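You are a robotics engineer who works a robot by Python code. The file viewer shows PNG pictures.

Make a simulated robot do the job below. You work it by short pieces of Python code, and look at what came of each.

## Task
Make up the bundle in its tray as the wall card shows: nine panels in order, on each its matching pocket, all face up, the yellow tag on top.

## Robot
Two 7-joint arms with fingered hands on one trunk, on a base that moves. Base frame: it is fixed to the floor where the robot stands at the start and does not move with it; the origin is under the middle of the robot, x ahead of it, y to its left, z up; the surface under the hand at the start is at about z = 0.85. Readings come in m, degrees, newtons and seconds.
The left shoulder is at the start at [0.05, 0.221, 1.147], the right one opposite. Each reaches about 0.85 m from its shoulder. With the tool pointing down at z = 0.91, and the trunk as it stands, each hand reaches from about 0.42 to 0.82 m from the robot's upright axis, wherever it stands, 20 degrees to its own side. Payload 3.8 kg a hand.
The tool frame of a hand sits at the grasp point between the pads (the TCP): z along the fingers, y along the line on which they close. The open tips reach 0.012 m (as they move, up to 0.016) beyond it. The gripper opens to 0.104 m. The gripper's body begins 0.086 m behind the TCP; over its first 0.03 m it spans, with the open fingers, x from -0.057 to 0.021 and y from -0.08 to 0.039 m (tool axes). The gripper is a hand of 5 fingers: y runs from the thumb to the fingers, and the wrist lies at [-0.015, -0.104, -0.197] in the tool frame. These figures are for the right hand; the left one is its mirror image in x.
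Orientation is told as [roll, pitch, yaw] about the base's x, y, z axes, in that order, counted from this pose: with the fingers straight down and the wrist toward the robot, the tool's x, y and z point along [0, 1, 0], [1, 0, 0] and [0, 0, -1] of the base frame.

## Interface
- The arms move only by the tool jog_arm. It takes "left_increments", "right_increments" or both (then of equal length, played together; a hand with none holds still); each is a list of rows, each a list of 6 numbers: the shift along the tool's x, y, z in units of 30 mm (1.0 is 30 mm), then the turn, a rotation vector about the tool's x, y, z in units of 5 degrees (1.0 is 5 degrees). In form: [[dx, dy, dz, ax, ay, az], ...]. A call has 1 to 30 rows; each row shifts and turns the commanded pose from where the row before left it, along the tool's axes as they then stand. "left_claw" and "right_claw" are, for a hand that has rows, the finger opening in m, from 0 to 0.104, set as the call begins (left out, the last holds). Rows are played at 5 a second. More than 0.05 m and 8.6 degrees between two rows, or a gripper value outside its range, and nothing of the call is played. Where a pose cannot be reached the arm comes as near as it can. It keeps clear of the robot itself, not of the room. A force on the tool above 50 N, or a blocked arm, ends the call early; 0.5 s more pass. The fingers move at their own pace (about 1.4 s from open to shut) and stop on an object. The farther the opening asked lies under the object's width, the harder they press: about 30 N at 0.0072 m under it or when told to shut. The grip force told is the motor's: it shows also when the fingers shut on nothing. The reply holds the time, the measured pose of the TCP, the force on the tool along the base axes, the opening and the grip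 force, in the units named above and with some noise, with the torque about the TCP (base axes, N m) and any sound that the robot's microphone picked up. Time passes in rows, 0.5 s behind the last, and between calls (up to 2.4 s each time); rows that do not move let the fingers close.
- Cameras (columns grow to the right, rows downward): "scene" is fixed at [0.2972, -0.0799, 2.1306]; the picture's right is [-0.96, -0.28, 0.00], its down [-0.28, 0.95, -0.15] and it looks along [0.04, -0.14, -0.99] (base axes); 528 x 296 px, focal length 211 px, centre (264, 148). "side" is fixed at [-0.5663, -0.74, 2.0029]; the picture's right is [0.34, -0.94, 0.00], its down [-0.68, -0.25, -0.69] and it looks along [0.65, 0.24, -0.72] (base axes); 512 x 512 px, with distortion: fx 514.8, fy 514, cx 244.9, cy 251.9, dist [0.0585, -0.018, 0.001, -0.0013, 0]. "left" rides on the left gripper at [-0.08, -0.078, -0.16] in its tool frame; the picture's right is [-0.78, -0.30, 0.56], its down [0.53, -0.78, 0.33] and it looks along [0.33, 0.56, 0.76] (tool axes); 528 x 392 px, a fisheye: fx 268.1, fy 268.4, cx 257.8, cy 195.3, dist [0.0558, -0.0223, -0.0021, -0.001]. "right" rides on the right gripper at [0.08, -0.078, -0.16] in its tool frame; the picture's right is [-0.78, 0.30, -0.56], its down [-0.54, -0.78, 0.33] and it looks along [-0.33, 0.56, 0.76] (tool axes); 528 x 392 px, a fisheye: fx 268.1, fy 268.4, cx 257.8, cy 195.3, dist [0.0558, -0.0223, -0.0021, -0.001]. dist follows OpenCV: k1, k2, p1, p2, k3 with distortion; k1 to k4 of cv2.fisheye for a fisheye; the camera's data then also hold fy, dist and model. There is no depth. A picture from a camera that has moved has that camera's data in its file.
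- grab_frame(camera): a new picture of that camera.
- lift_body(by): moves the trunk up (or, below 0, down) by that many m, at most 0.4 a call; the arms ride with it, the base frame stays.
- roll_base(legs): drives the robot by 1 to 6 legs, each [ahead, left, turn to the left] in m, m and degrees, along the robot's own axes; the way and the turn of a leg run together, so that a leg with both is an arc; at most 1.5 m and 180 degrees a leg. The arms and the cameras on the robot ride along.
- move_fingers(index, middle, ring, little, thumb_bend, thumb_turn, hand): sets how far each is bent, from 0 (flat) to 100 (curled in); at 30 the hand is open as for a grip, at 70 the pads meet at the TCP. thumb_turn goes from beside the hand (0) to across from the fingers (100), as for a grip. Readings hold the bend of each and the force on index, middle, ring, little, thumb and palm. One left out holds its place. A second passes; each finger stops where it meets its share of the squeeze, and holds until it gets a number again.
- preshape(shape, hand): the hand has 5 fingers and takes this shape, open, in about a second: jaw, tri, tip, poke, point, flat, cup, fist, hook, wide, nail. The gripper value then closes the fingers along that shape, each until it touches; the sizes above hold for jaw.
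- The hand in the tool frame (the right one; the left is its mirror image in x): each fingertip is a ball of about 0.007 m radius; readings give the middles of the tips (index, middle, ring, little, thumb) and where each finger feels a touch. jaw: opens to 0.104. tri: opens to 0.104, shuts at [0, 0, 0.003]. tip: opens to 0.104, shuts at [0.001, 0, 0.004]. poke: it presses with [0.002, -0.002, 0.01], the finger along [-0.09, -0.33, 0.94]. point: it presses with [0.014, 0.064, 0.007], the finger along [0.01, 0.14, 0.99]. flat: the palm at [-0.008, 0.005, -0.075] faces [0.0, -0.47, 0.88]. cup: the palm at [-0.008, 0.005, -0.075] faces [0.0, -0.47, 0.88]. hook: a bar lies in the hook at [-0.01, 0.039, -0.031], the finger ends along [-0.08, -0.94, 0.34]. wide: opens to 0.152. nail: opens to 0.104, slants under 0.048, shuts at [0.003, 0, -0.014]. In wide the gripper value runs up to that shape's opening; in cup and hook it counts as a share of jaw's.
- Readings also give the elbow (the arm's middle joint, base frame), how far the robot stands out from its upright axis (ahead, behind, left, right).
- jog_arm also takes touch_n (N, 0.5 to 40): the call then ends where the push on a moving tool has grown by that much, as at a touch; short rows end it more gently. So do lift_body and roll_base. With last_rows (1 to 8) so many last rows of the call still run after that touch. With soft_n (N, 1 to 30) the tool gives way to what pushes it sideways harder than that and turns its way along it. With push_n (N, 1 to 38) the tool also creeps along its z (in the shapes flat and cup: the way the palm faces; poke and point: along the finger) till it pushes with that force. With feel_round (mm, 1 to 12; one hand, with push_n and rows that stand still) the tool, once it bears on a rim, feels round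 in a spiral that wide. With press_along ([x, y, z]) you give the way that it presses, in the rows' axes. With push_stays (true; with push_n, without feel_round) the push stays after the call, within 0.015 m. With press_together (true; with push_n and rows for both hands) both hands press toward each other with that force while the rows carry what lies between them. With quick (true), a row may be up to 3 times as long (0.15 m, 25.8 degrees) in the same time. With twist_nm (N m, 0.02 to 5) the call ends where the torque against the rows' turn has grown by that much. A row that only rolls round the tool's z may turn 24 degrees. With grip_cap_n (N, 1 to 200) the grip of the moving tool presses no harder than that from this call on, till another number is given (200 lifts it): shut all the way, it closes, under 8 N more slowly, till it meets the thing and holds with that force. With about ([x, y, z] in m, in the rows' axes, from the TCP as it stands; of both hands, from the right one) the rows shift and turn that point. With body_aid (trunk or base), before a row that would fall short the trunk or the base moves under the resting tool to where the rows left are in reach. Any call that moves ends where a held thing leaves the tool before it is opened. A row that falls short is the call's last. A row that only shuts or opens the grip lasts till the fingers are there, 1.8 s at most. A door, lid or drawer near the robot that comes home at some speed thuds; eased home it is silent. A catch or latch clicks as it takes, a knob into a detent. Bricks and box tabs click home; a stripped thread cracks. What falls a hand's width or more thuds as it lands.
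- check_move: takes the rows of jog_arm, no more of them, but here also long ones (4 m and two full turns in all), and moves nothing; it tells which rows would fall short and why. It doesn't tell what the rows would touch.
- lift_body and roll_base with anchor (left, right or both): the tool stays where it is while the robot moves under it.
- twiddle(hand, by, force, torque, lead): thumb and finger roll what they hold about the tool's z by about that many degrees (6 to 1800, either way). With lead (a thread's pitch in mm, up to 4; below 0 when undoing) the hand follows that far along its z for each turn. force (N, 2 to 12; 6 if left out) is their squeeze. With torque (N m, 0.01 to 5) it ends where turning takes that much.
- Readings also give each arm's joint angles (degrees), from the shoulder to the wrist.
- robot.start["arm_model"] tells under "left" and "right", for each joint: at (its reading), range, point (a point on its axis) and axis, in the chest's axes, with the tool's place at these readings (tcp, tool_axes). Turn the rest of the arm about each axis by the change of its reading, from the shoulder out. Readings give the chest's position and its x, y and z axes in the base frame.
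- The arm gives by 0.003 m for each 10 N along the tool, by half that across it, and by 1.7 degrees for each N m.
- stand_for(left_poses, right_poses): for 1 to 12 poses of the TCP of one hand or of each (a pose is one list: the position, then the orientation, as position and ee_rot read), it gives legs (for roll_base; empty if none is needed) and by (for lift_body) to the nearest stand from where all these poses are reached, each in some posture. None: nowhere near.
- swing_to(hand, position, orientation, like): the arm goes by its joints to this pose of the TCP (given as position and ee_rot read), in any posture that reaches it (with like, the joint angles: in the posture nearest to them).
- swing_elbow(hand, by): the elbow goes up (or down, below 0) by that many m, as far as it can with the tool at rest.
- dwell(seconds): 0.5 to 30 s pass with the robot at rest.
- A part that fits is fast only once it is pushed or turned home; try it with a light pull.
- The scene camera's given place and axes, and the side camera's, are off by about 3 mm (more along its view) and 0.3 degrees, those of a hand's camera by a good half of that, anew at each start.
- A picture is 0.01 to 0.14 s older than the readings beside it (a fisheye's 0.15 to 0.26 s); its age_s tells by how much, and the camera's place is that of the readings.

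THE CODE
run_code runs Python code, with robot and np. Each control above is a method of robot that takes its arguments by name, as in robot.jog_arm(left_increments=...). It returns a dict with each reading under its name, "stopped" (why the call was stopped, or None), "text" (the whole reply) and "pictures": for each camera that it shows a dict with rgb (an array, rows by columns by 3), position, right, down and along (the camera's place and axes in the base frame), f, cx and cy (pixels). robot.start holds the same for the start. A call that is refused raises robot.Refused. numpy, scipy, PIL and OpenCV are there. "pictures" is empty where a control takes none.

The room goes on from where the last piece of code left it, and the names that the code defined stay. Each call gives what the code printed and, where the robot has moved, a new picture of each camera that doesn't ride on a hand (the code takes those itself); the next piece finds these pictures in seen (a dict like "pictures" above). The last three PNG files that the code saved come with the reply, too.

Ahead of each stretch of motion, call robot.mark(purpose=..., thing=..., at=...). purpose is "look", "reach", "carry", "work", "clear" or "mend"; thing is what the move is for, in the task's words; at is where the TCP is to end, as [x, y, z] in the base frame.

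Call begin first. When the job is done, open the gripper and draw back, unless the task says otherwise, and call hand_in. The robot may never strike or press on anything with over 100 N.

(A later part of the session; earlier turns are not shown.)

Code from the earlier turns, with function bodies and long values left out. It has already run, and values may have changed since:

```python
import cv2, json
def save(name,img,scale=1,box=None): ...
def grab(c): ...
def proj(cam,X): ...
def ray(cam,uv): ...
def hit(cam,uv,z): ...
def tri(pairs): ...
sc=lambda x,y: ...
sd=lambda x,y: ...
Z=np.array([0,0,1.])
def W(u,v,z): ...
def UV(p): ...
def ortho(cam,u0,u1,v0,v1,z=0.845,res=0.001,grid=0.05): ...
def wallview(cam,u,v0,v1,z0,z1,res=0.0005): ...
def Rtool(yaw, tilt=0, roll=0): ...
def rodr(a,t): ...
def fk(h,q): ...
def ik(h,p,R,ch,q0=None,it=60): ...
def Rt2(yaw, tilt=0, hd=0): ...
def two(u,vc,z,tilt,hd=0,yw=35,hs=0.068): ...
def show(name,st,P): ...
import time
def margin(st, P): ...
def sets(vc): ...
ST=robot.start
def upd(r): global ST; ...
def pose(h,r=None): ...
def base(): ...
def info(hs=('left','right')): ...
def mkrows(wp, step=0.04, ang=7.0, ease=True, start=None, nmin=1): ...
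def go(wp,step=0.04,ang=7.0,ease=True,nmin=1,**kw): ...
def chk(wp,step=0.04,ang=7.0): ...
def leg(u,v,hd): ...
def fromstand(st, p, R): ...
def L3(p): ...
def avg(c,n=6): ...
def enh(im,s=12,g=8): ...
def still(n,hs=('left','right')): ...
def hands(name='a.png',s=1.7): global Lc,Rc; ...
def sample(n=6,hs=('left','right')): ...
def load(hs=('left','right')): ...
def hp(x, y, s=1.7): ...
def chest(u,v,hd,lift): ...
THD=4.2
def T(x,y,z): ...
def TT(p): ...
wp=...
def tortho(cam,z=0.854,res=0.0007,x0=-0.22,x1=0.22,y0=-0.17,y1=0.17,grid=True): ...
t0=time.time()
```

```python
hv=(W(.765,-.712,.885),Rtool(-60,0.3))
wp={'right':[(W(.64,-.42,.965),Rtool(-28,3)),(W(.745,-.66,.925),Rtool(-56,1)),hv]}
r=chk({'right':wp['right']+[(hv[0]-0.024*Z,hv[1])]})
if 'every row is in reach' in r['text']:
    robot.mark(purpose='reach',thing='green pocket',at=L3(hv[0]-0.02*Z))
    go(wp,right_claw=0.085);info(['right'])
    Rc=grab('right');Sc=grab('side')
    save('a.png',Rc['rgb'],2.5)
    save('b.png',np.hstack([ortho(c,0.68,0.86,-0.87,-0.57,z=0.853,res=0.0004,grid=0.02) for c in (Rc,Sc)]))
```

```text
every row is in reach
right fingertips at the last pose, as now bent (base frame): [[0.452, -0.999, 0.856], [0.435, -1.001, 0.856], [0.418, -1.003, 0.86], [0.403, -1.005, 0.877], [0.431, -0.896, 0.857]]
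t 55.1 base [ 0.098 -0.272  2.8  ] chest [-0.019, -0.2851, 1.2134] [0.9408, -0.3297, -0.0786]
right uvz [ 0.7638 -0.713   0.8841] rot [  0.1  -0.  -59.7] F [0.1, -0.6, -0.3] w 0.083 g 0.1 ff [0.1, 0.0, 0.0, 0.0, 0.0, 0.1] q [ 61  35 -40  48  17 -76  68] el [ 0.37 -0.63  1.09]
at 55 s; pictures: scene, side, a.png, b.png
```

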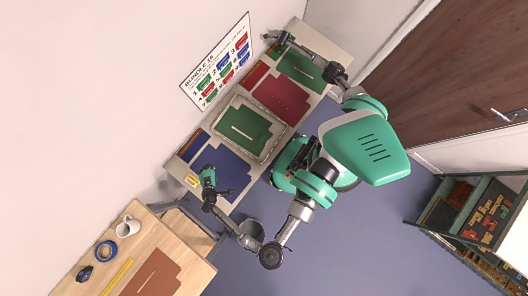

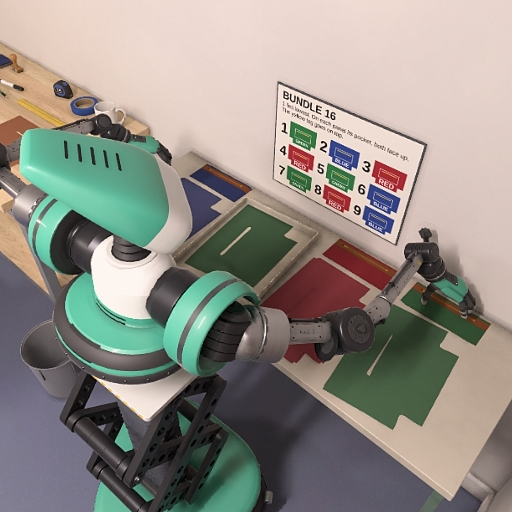

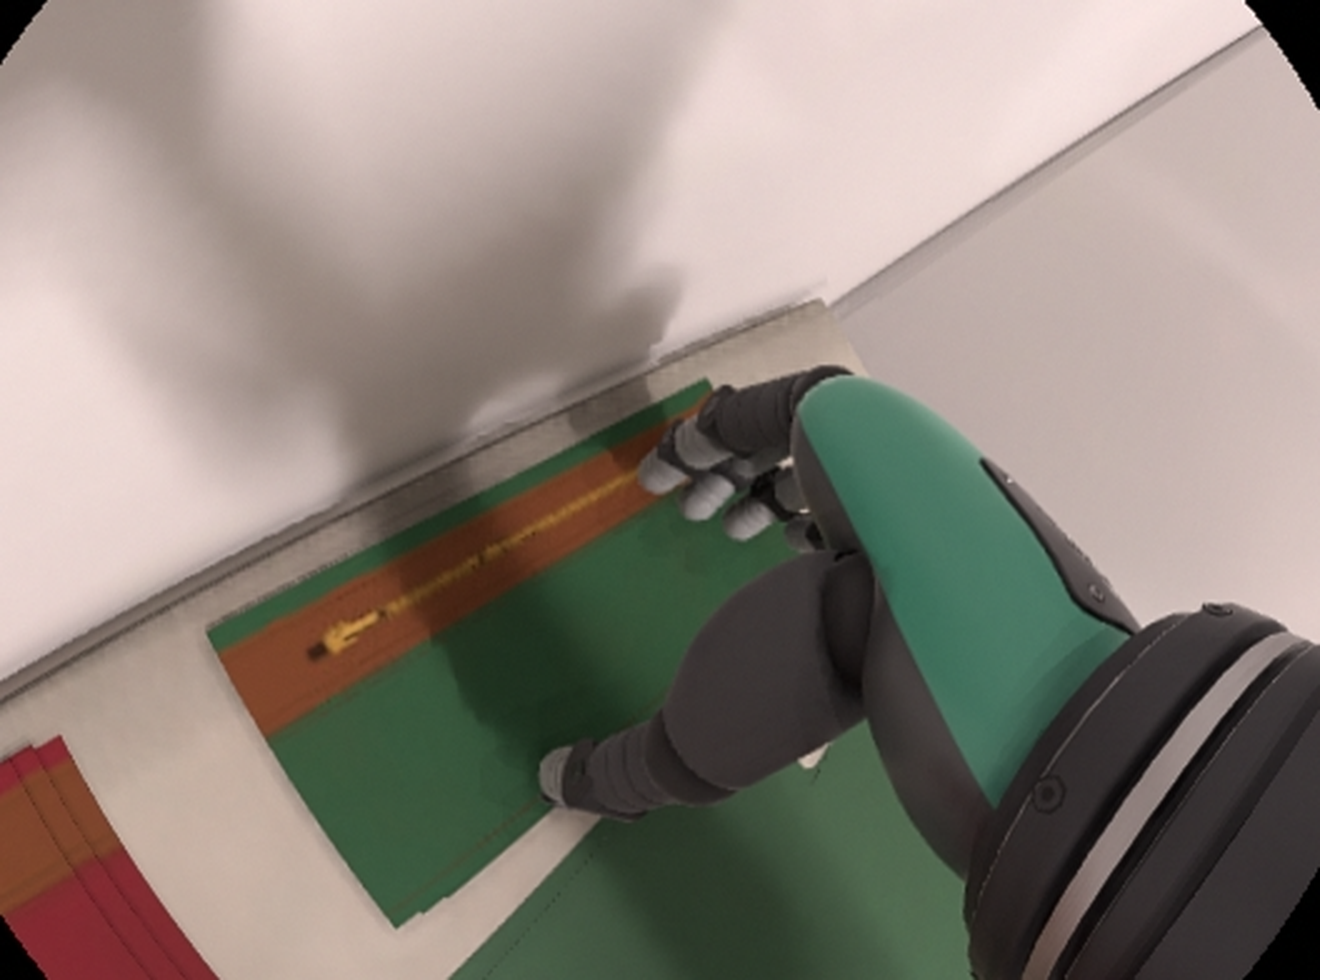

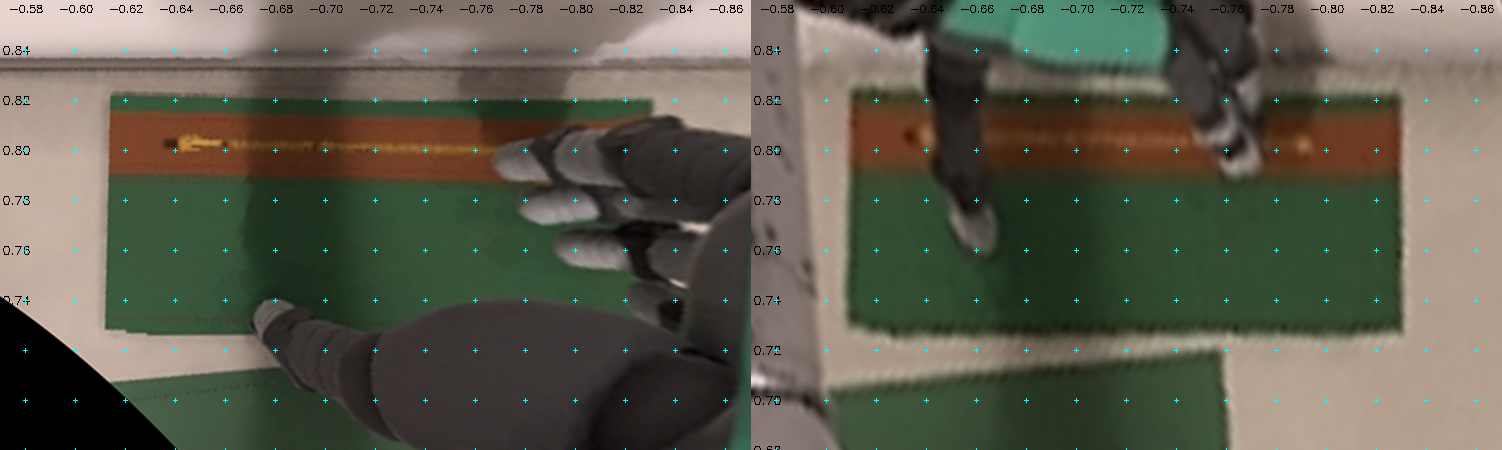

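```python
def tload(h):
    p,R=pose(h);Ft=R.T@np.array(ST[h+'_contact_force']);Tt=R.T@np.array(ST[h+'_wrist_torque']);return -Ft[2],Tt[0]
def settle(h,push=3,n=5,tol=0.06,tries=3):
    upd(robot.jog_arm(**still(n,[h]),push_n=push))
    for k in range(tries+1):
        F,tx=tload(h);p,R=pose(h)
        print('  settle F %.1f tx %.3f z %.4f'%(F,tx,p[2]),ST[h+'_ee_rot'])
        if (abs(tx)<tol and F>0.5*push) or k==tries: break
        d=3.0*tx
        if abs(tx)>0.04*max(F,2): d+=0.15*np.sign(tx)
        if F<0.5*push and abs(tx)<tol: d=0
        upd(robot.jog_arm(**{h+'_increments':[[0,0,0,float(d/5),0,0]]+[[0]*6]*3},push_n=push))
go({'right':[(W(.764,-.714,.8665),Rtool(-60,0.3))]},step=0.012);info(['right'])
settle('right');info(['right'])
```

```text
t 55.8 base [ 0.098 -0.272  2.8  ] chest [-0.019, -0.2851, 1.2134] [0.9408, -0.3296, -0.0786]
right uvz [ 0.7657 -0.7123  0.8657] rot [  0.1  -0.5 -60.3] F [0.1, -0.4, 0.6] w 0.083 g 0.0 ff [0.0, 0.0, 0.1, 0.0, 0.0, 0.1] q [ 60  34 -40  46  16 -73  69] el [ 0.37 -0.62  1.08]
  settle F 2.8 tx 0.026 z 0.8631 [0.1, -0.7, -82.4]
t 57.0 base [ 0.098 -0.272  2.8  ] chest [-0.0195, -0.2844, 1.2134] [0.9409, -0.3297, -0.0779]
right uvz [ 0.7656 -0.7131  0.8631] rot [  0.1  -0.7 -60.2] F [0.0, -0.1, 2.8] w 0.083 g 0.0 ff [0.0, 0.0, 0.0, 0.0, 0.0, 0.0] q [ 60  33 -40  45  16 -73  69] el [ 0.37 -0.62  1.09]
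at 57 s; pictures: scene, side
```

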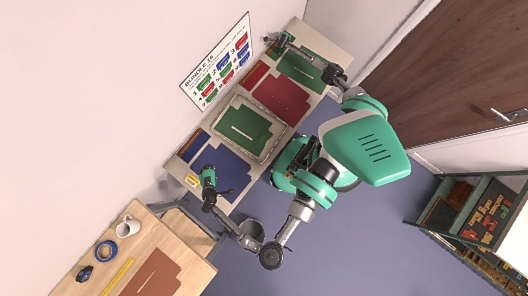

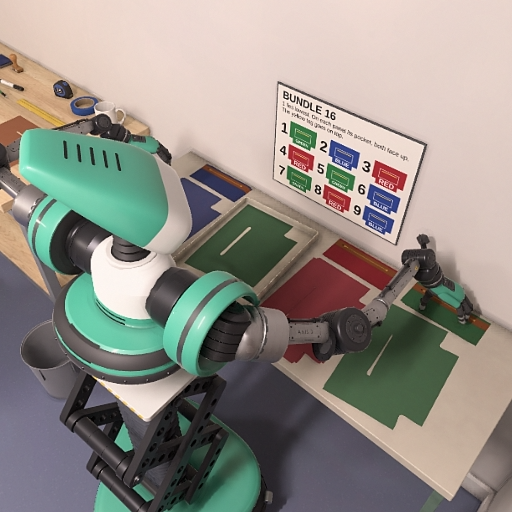

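```python
robot.mark(purpose='work',thing='green pocket',at=L3(pose('right')[0]))
t0=time.time()
upd(robot.jog_arm(**still(1,['right']),right_claw=0.0,push_n=3,grip_cap_n=14));info(['right']);load(['right']);print(time.time()-t0)
Rc=grab('right');Sc=grab('side')
save('a.png',Rc['rgb'],2.5);save('b.png',Sc['rgb'],7,(380,240,512,370))
```

```text
t 57.7 base [ 0.098 -0.272  2.8  ] chest [-0.0193, -0.2846, 1.2134] [0.9409, -0.3296, -0.0781]
right uvz [ 0.7658 -0.7127  0.8632] rot [  0.1  -0.6 -60.2] F [-0.4, 1.2, 3.1] w 0.068 g 0.1 ff [0.0, 0.0, 0.0, 0.1, 0.0, 0.0] q [ 60  33 -40  45  16 -73  69] el [ 0.37 -0.62  1.09]
right Ftool [-0.23 -1.21 -3.11] Ttool [ 0.073 -0.02  -0.   ] load y -0.024 tips [[0.0058, 0.04, 0.0036], [-0.0107, 0.043, 0.003]] [0.0002, -0.0435, 0.0029]
4.562110900878906
at 58 s; pictures: scene, side, a.png, b.png
```

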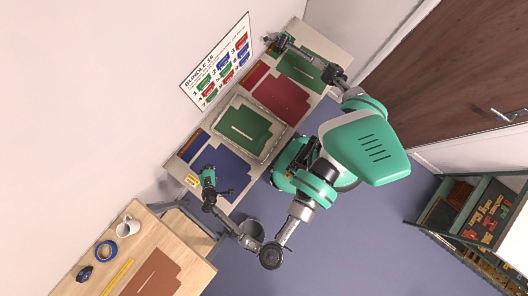

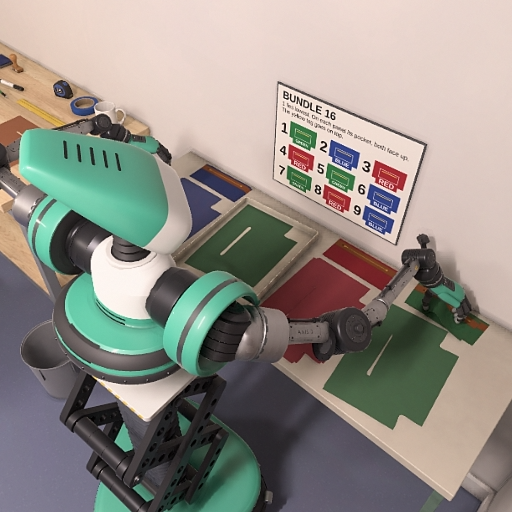

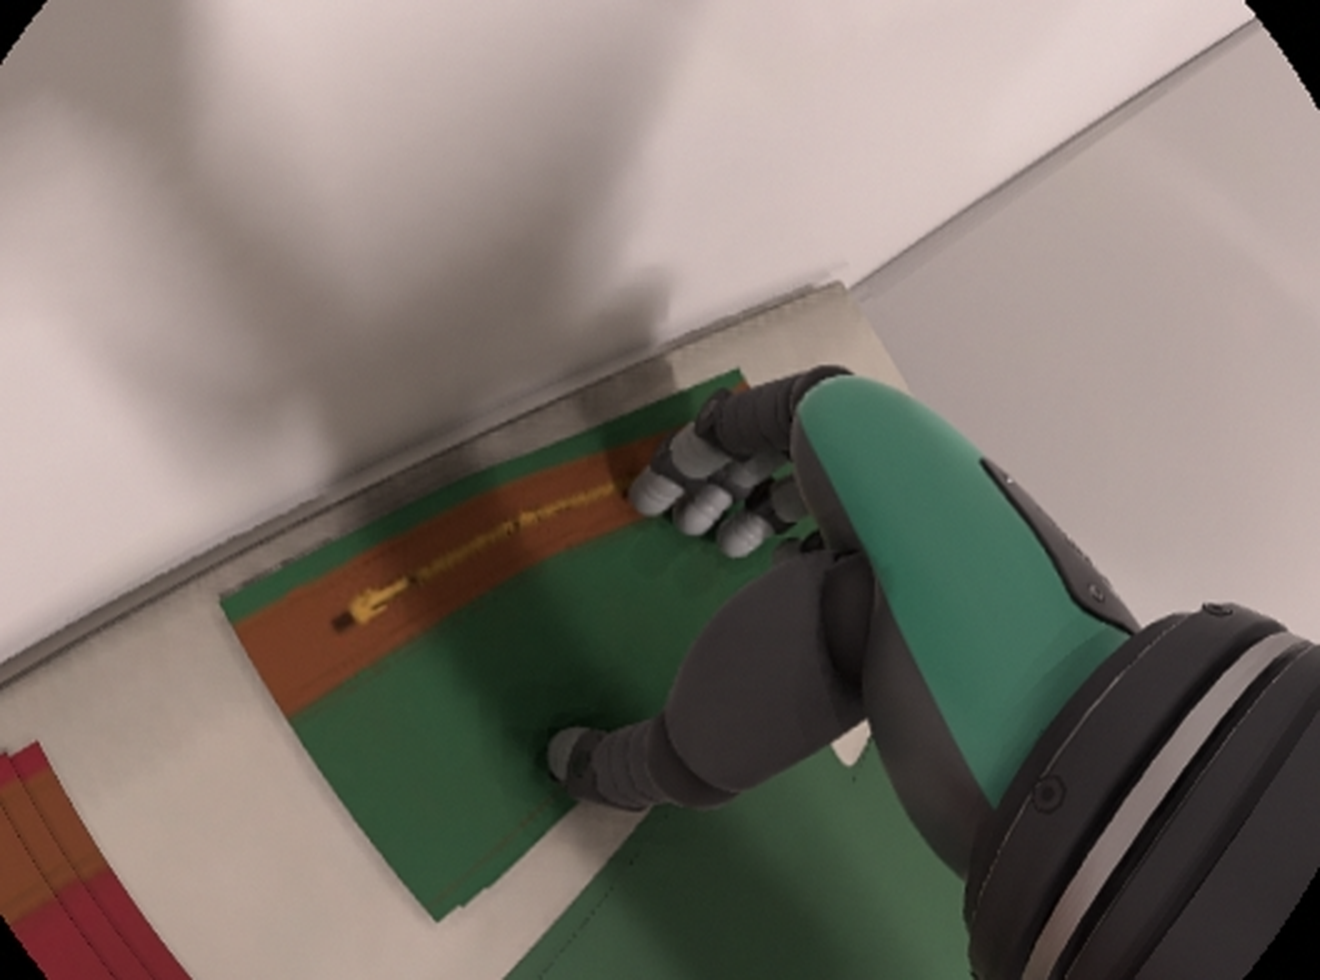

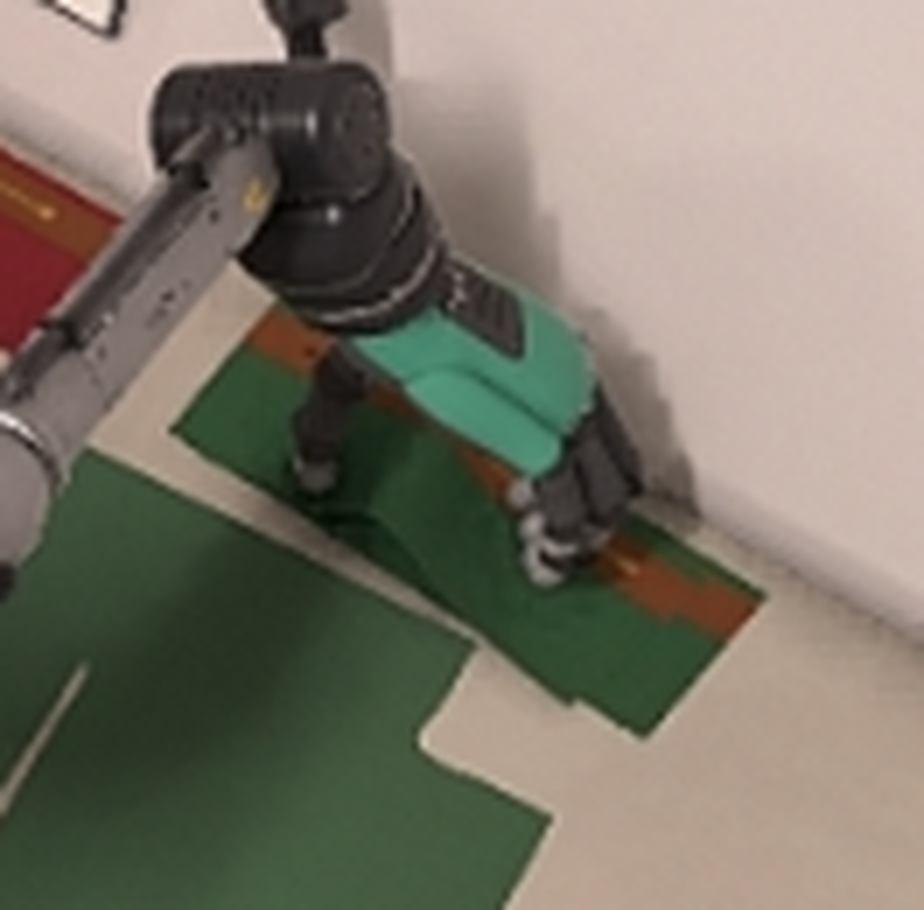

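```python
t0=time.time()
upd(robot.jog_arm(**still(5,['right'])));info(['right']);load(['right']);print(time.time()-t0)
Rc=grab('right');Sc=grab('side')
save('a.png',Rc['rgb'],2.5);save('b.png',Sc['rgb'],7,(380,240,512,370))
```

```text
t 61.7 base [ 0.098 -0.272  2.8  ] chest [-0.0193, -0.2844, 1.2134] [0.9409, -0.3297, -0.0781]
right uvz [ 0.7661 -0.7125  0.865 ] rot [  0.1  -0.5 -60.4] F [-0.2, 0.3, 2.8] w 0.0001 g 14.1 ff [0.1, 0.0, 0.0, 0.1, 0.0, 0.0] q [ 60  33 -40  45  16 -73  69] el [ 0.37 -0.62  1.09]
right Ftool [ 0.3  -0.48 -4.48] Ttool [ 0.093 -0.018 -0.05 ] load y -0.021 tips [[0.0049, 0.0032, 0.0039], [-0.0098, 0.0029, 0.004]] [-0.0002, -0.009, 0.0037]
20.901697158813477
at 62 s; pictures: scene, side, a.png, b.png
```

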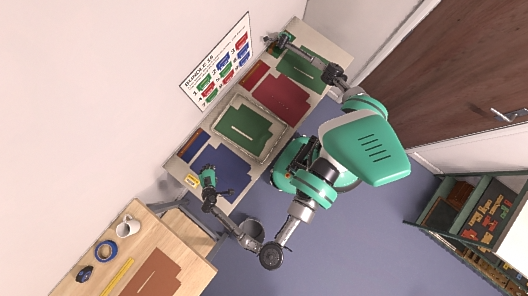

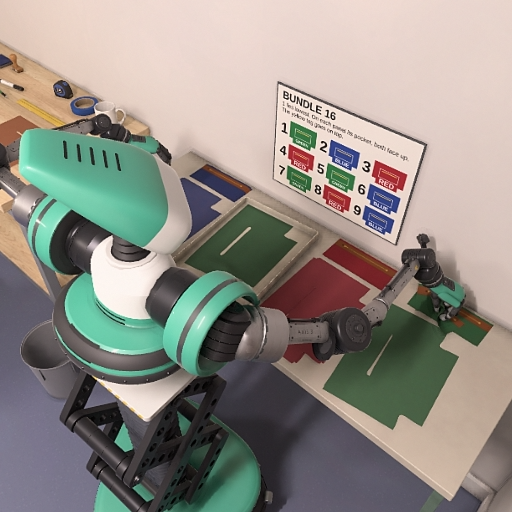

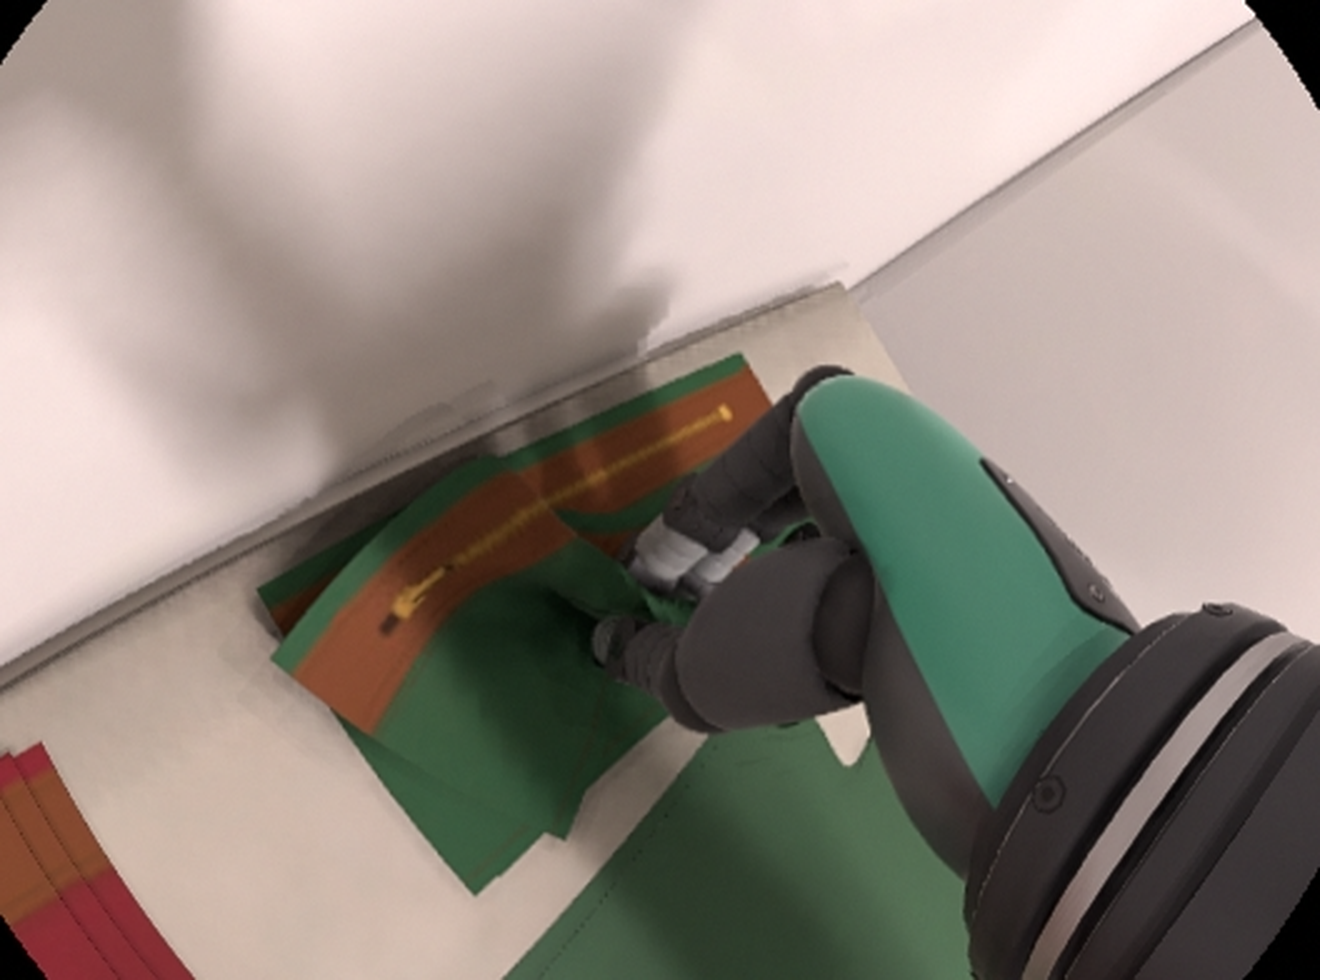

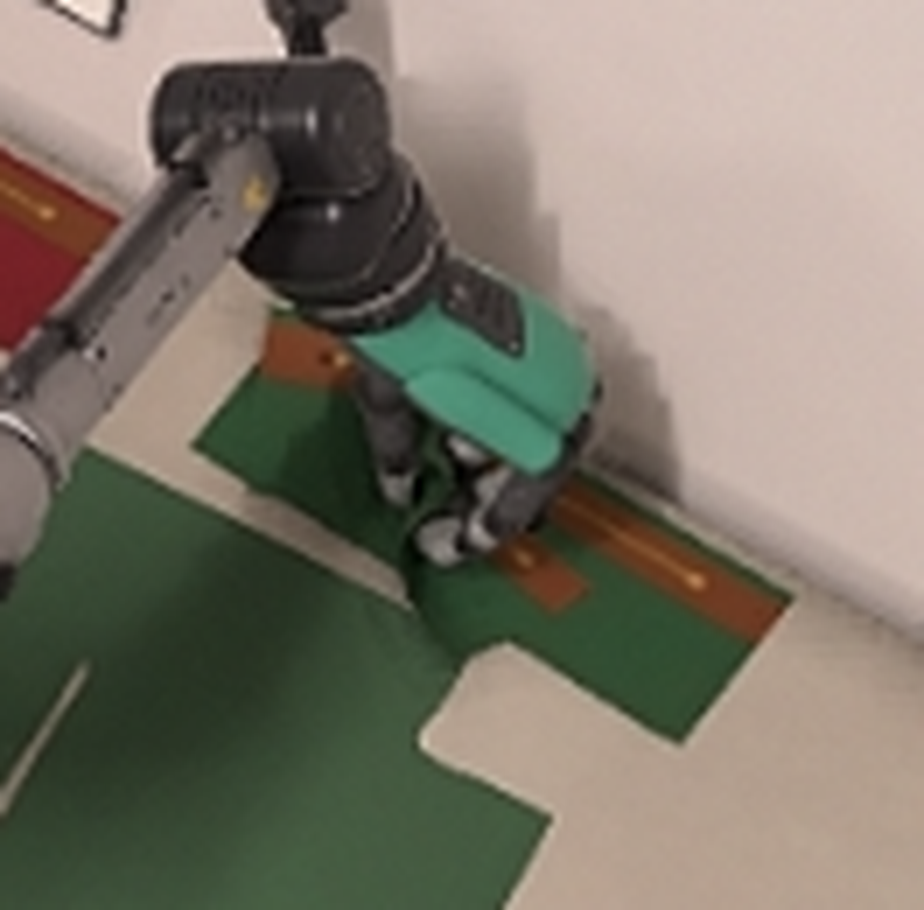

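```python
robot.mark(purpose='carry',thing='green pocket',at=L3(T(.017,.019,.875)))
pr,Rr=pose('right')
t0=time.time()
go({'right':[(pr+0.025*Z,Rr),(W(.745,-.69,.95),Rtool(-58,0))]},step=0.025);info(['right']);load(['right']);print(time.time()-t0)
Rc=grab('right');Sc=grab('side')
save('a.png',Rc['rgb'],2.5);save('b.png',Sc['rgb'],7,(360,210,500,360))
```

```text
t 64.0 base [ 0.098 -0.272  2.8  ] chest [-0.019, -0.2851, 1.2134] [0.9408, -0.3297, -0.0786]
right uvz [ 0.7444 -0.6904  0.9461] rot [ -0.3   0.  -58. ] F [-0.4, 0.9, -0.2] w 0.0001 g 13.6 ff [0.1, 0.0, 0.0, 0.0, 0.1, 0.0] q [ 59  40 -37  66  19 -88  66] el [ 0.36 -0.65  1.09]
right Ftool [-0.24 -0.95  0.2 ] Ttool [ 0.005 -0.03  -0.   ] load y 0.025 tips [[0.0049, 0.0032, 0.0039], [-0.0098, 0.0029, 0.004]] [-0.0002, -0.009, 0.0037]
10.935146808624268
at 64 s; pictures: scene, side, a.png, b.png
```

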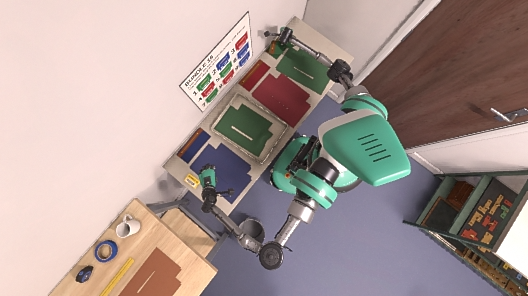

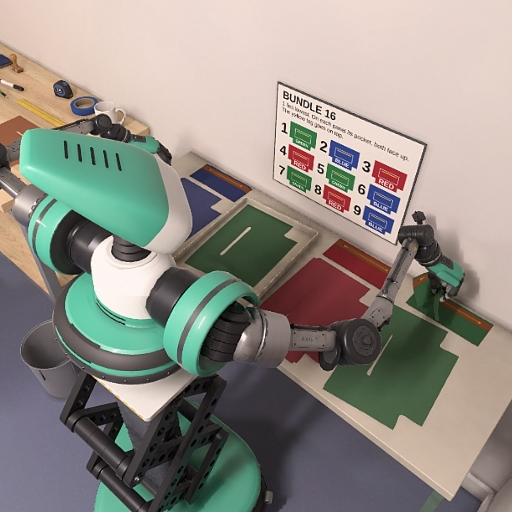

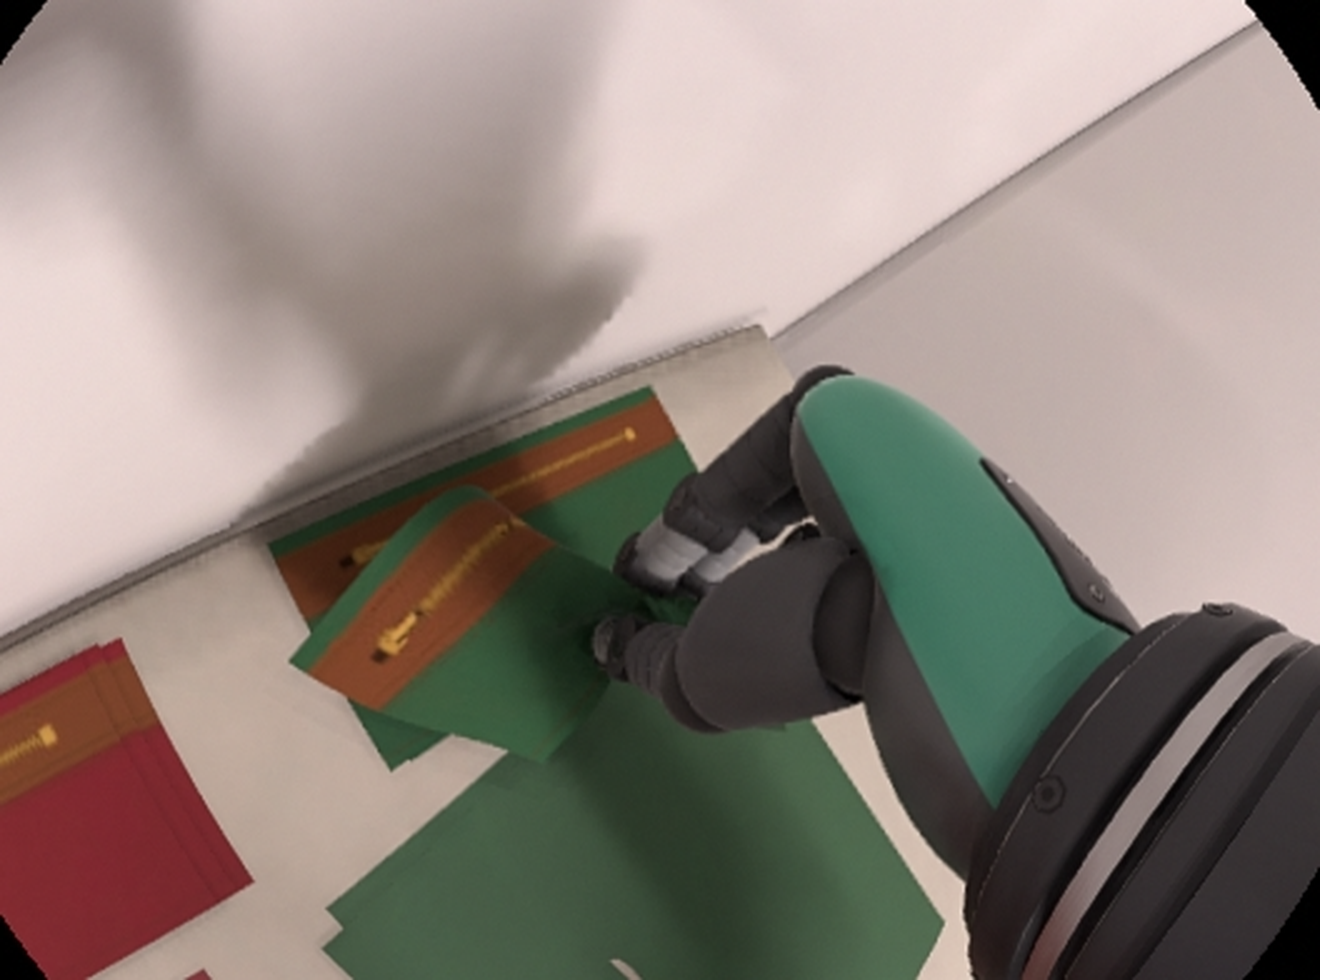

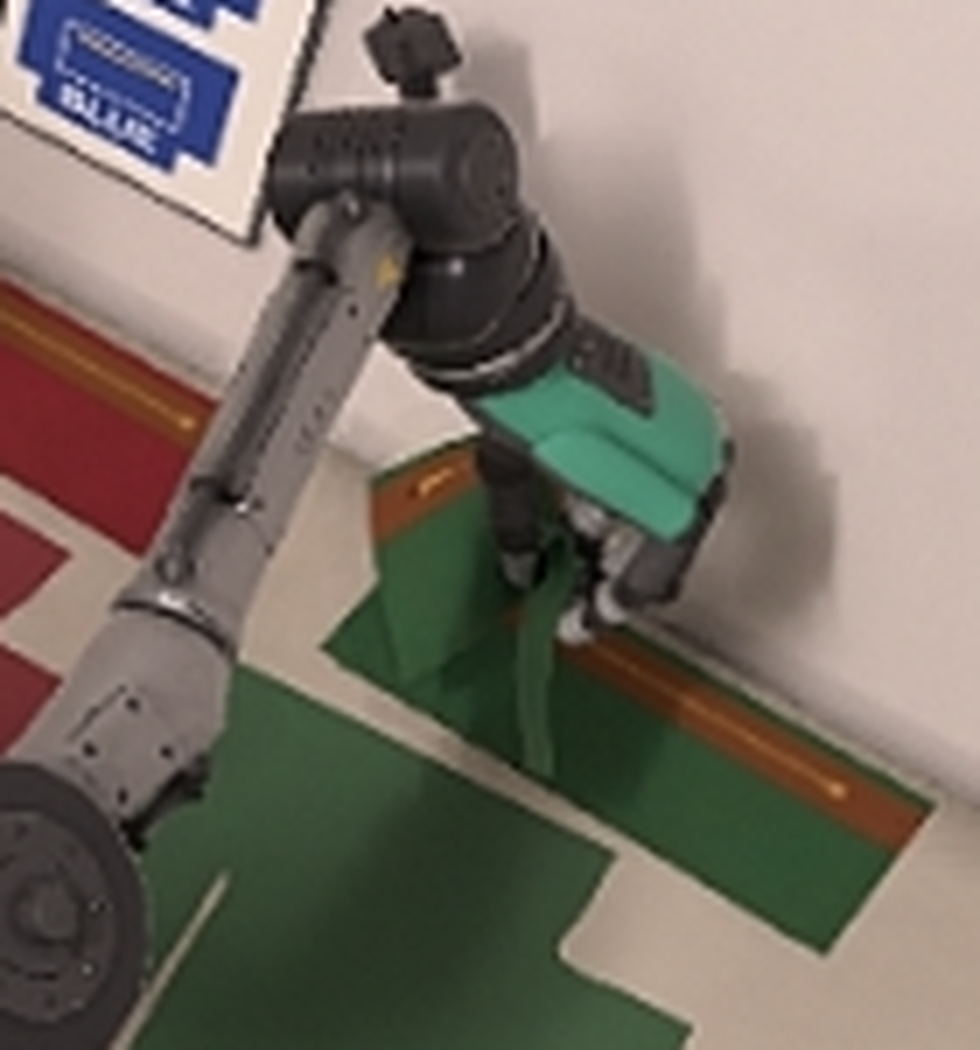

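```python
wp={'right':[(W(.70,-.55,1.0),Rtool(-35,0)),(W(.655,-.28,1.0),Rtool(15,4)),(T(.055,.012,.975),Rtool(34,8))]}
r=chk(wp)
t0=time.time()
go(wp);info(['right']);print(time.time()-t0)
hands()
save('b.png',Lc['rgb'],4,(260,0,528,190))
Sc=grab('side');save('c.png',Sc['rgb'],7,(170,150,330,300))
```

```text
every row is in reach
right fingertips at the last pose, as now bent (base frame): [[0.533, -0.364, 0.972], [0.537, -0.379, 0.972], [0.537, -0.397, 0.976], [0.539, -0.411, 0.988], [0.523, -0.373, 0.971]]
t 68.2 base [ 0.098 -0.272  2.8  ] chest [-0.0191, -0.2851, 1.2133] [0.9408, -0.3297, -0.0785]
right uvz [ 0.6325 -0.1422  0.9764] rot [-0.3 -8.3 34.3] F [-0.9, -0.5, 0.0] w 0.0001 g 13.8 ff [0.1, 0.0, 0.1, 0.0, 0.0, 0.0] q [ 60  11 -59  92  30 -72  33] el [ 0.39 -0.51  1.06]
18.462616443634033
at 68 s; pictures: scene, side, a.png, b.png, c.png
```

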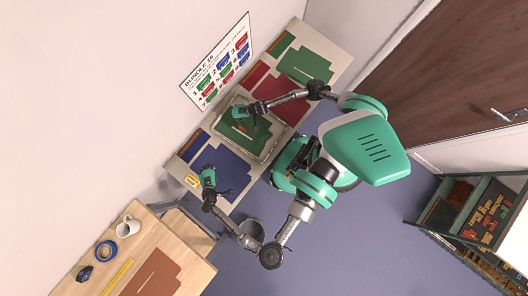

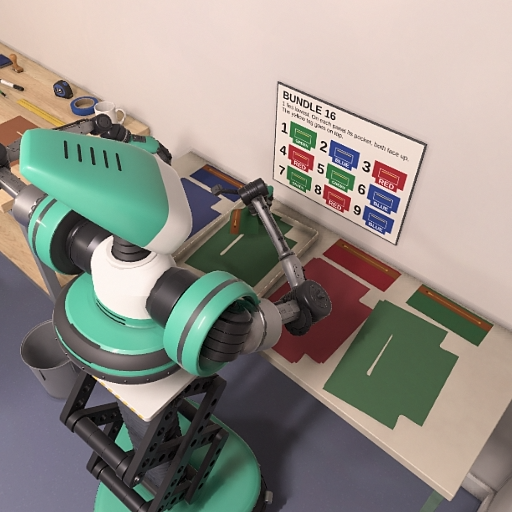

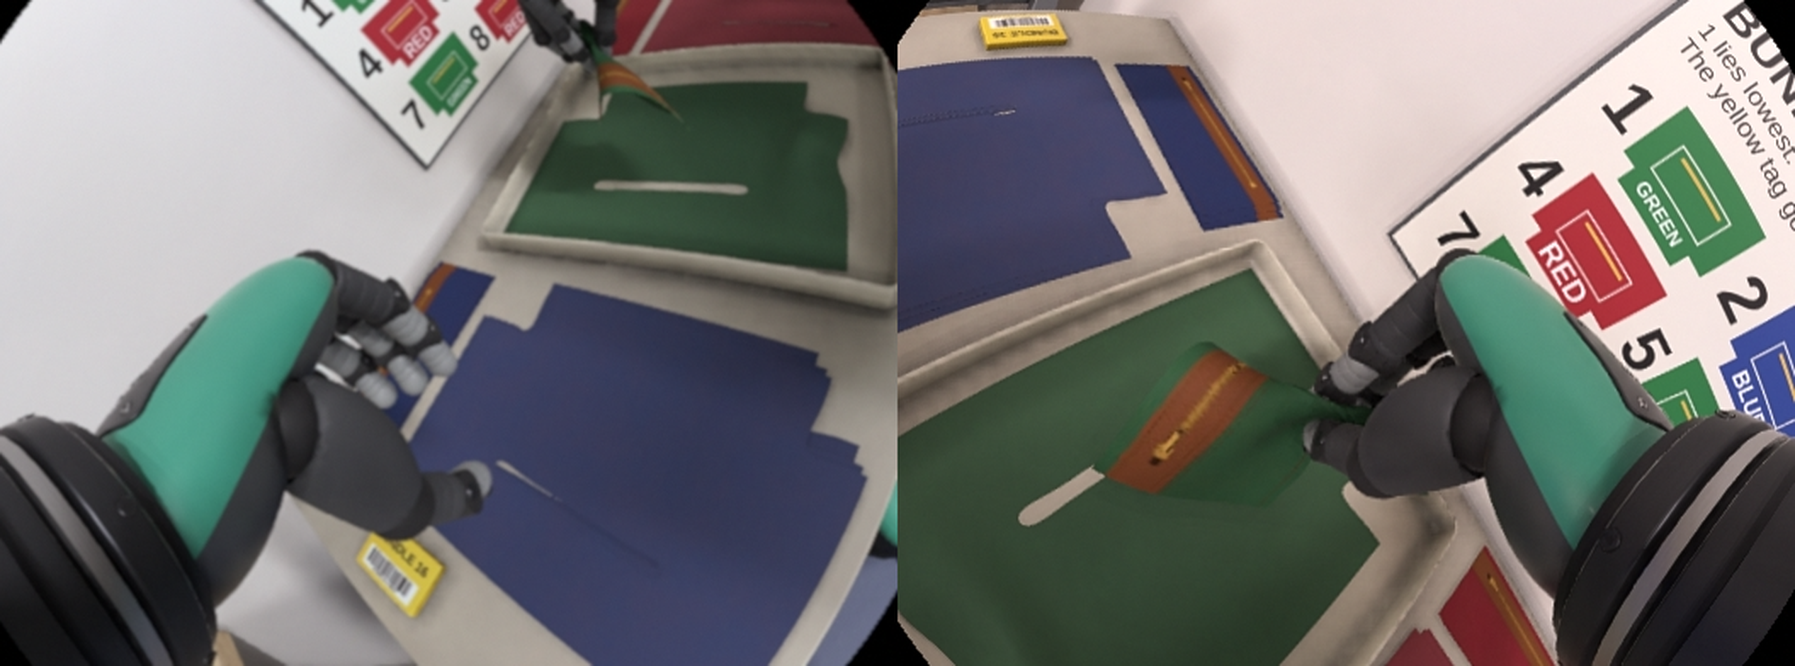

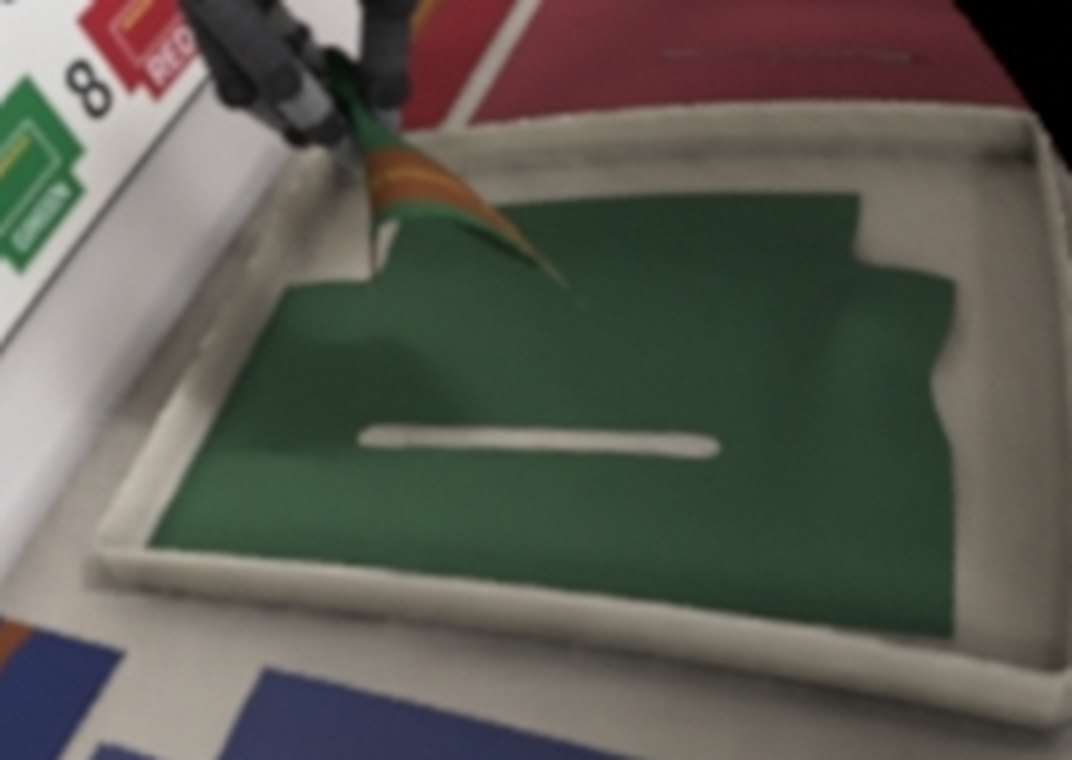

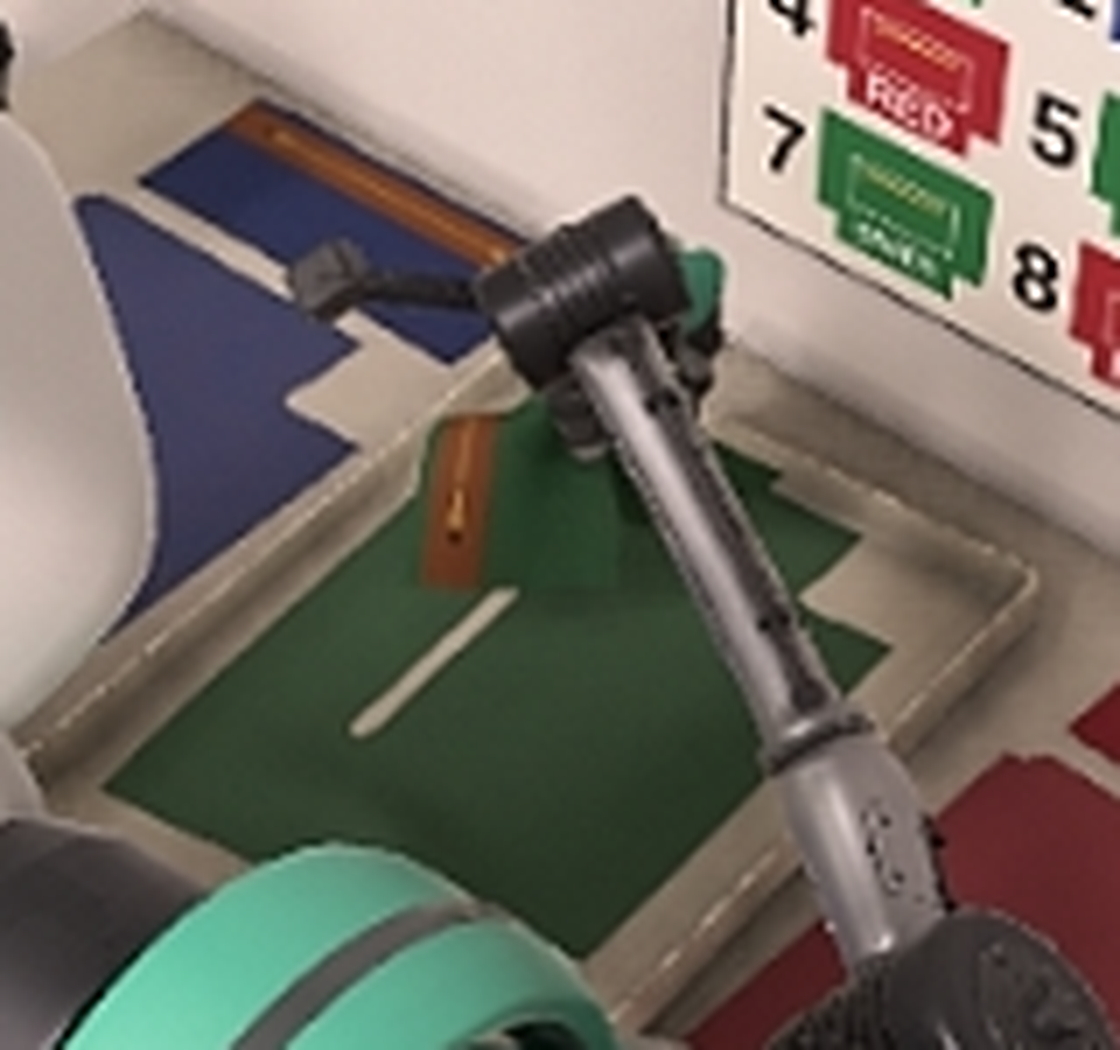

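```python
for n,prs in [('near zip corner',[hp(1093,467),(Sc,(229.3,233.2))]),('near other',[hp(1270,507),(Sc,(258.5,233.6))])]:
    X,res=tri(prs);print(n,np.round(TT(X),3),res)
print(np.round(TT(pose('right')[0]),3))
go({'right':[(T(.062,.03,.94),Rtool(34,8)),(T(.04,.02,.912),Rtool(34,5))]},step=0.015);info(['right'])
hands()
save('b.png',Lc['rgb'],4,(260,0,528,190))
```

```text
near zip corner [-0.024  0.047  0.92 ] [array([1.7, 0.4]), array([-0.4,  0.1])]
near other [ 0.042 -0.017  0.908] [array([-1.3,  0.4]), array([ 0.3, -0.3])]
[0.053 0.011 0.976]
t 70.2 base [ 0.098 -0.272  2.8  ] chest [-0.0191, -0.285, 1.2133] [0.9408, -0.3296, -0.0785]
right uvz [ 0.6182 -0.1342  0.91  ] rot [ 0.3 -5.  33.7] F [-0.3, -0.2, 0.0] w 0.0001 g 14.4 ff [0.0, 0.1, 0.0, 0.0, 0.0, 0.0] q [ 55  10 -62  88  27 -69  34] el [ 0.38 -0.5   1.04]
at 70 s; pictures: scene, side, a.png, b.png
```

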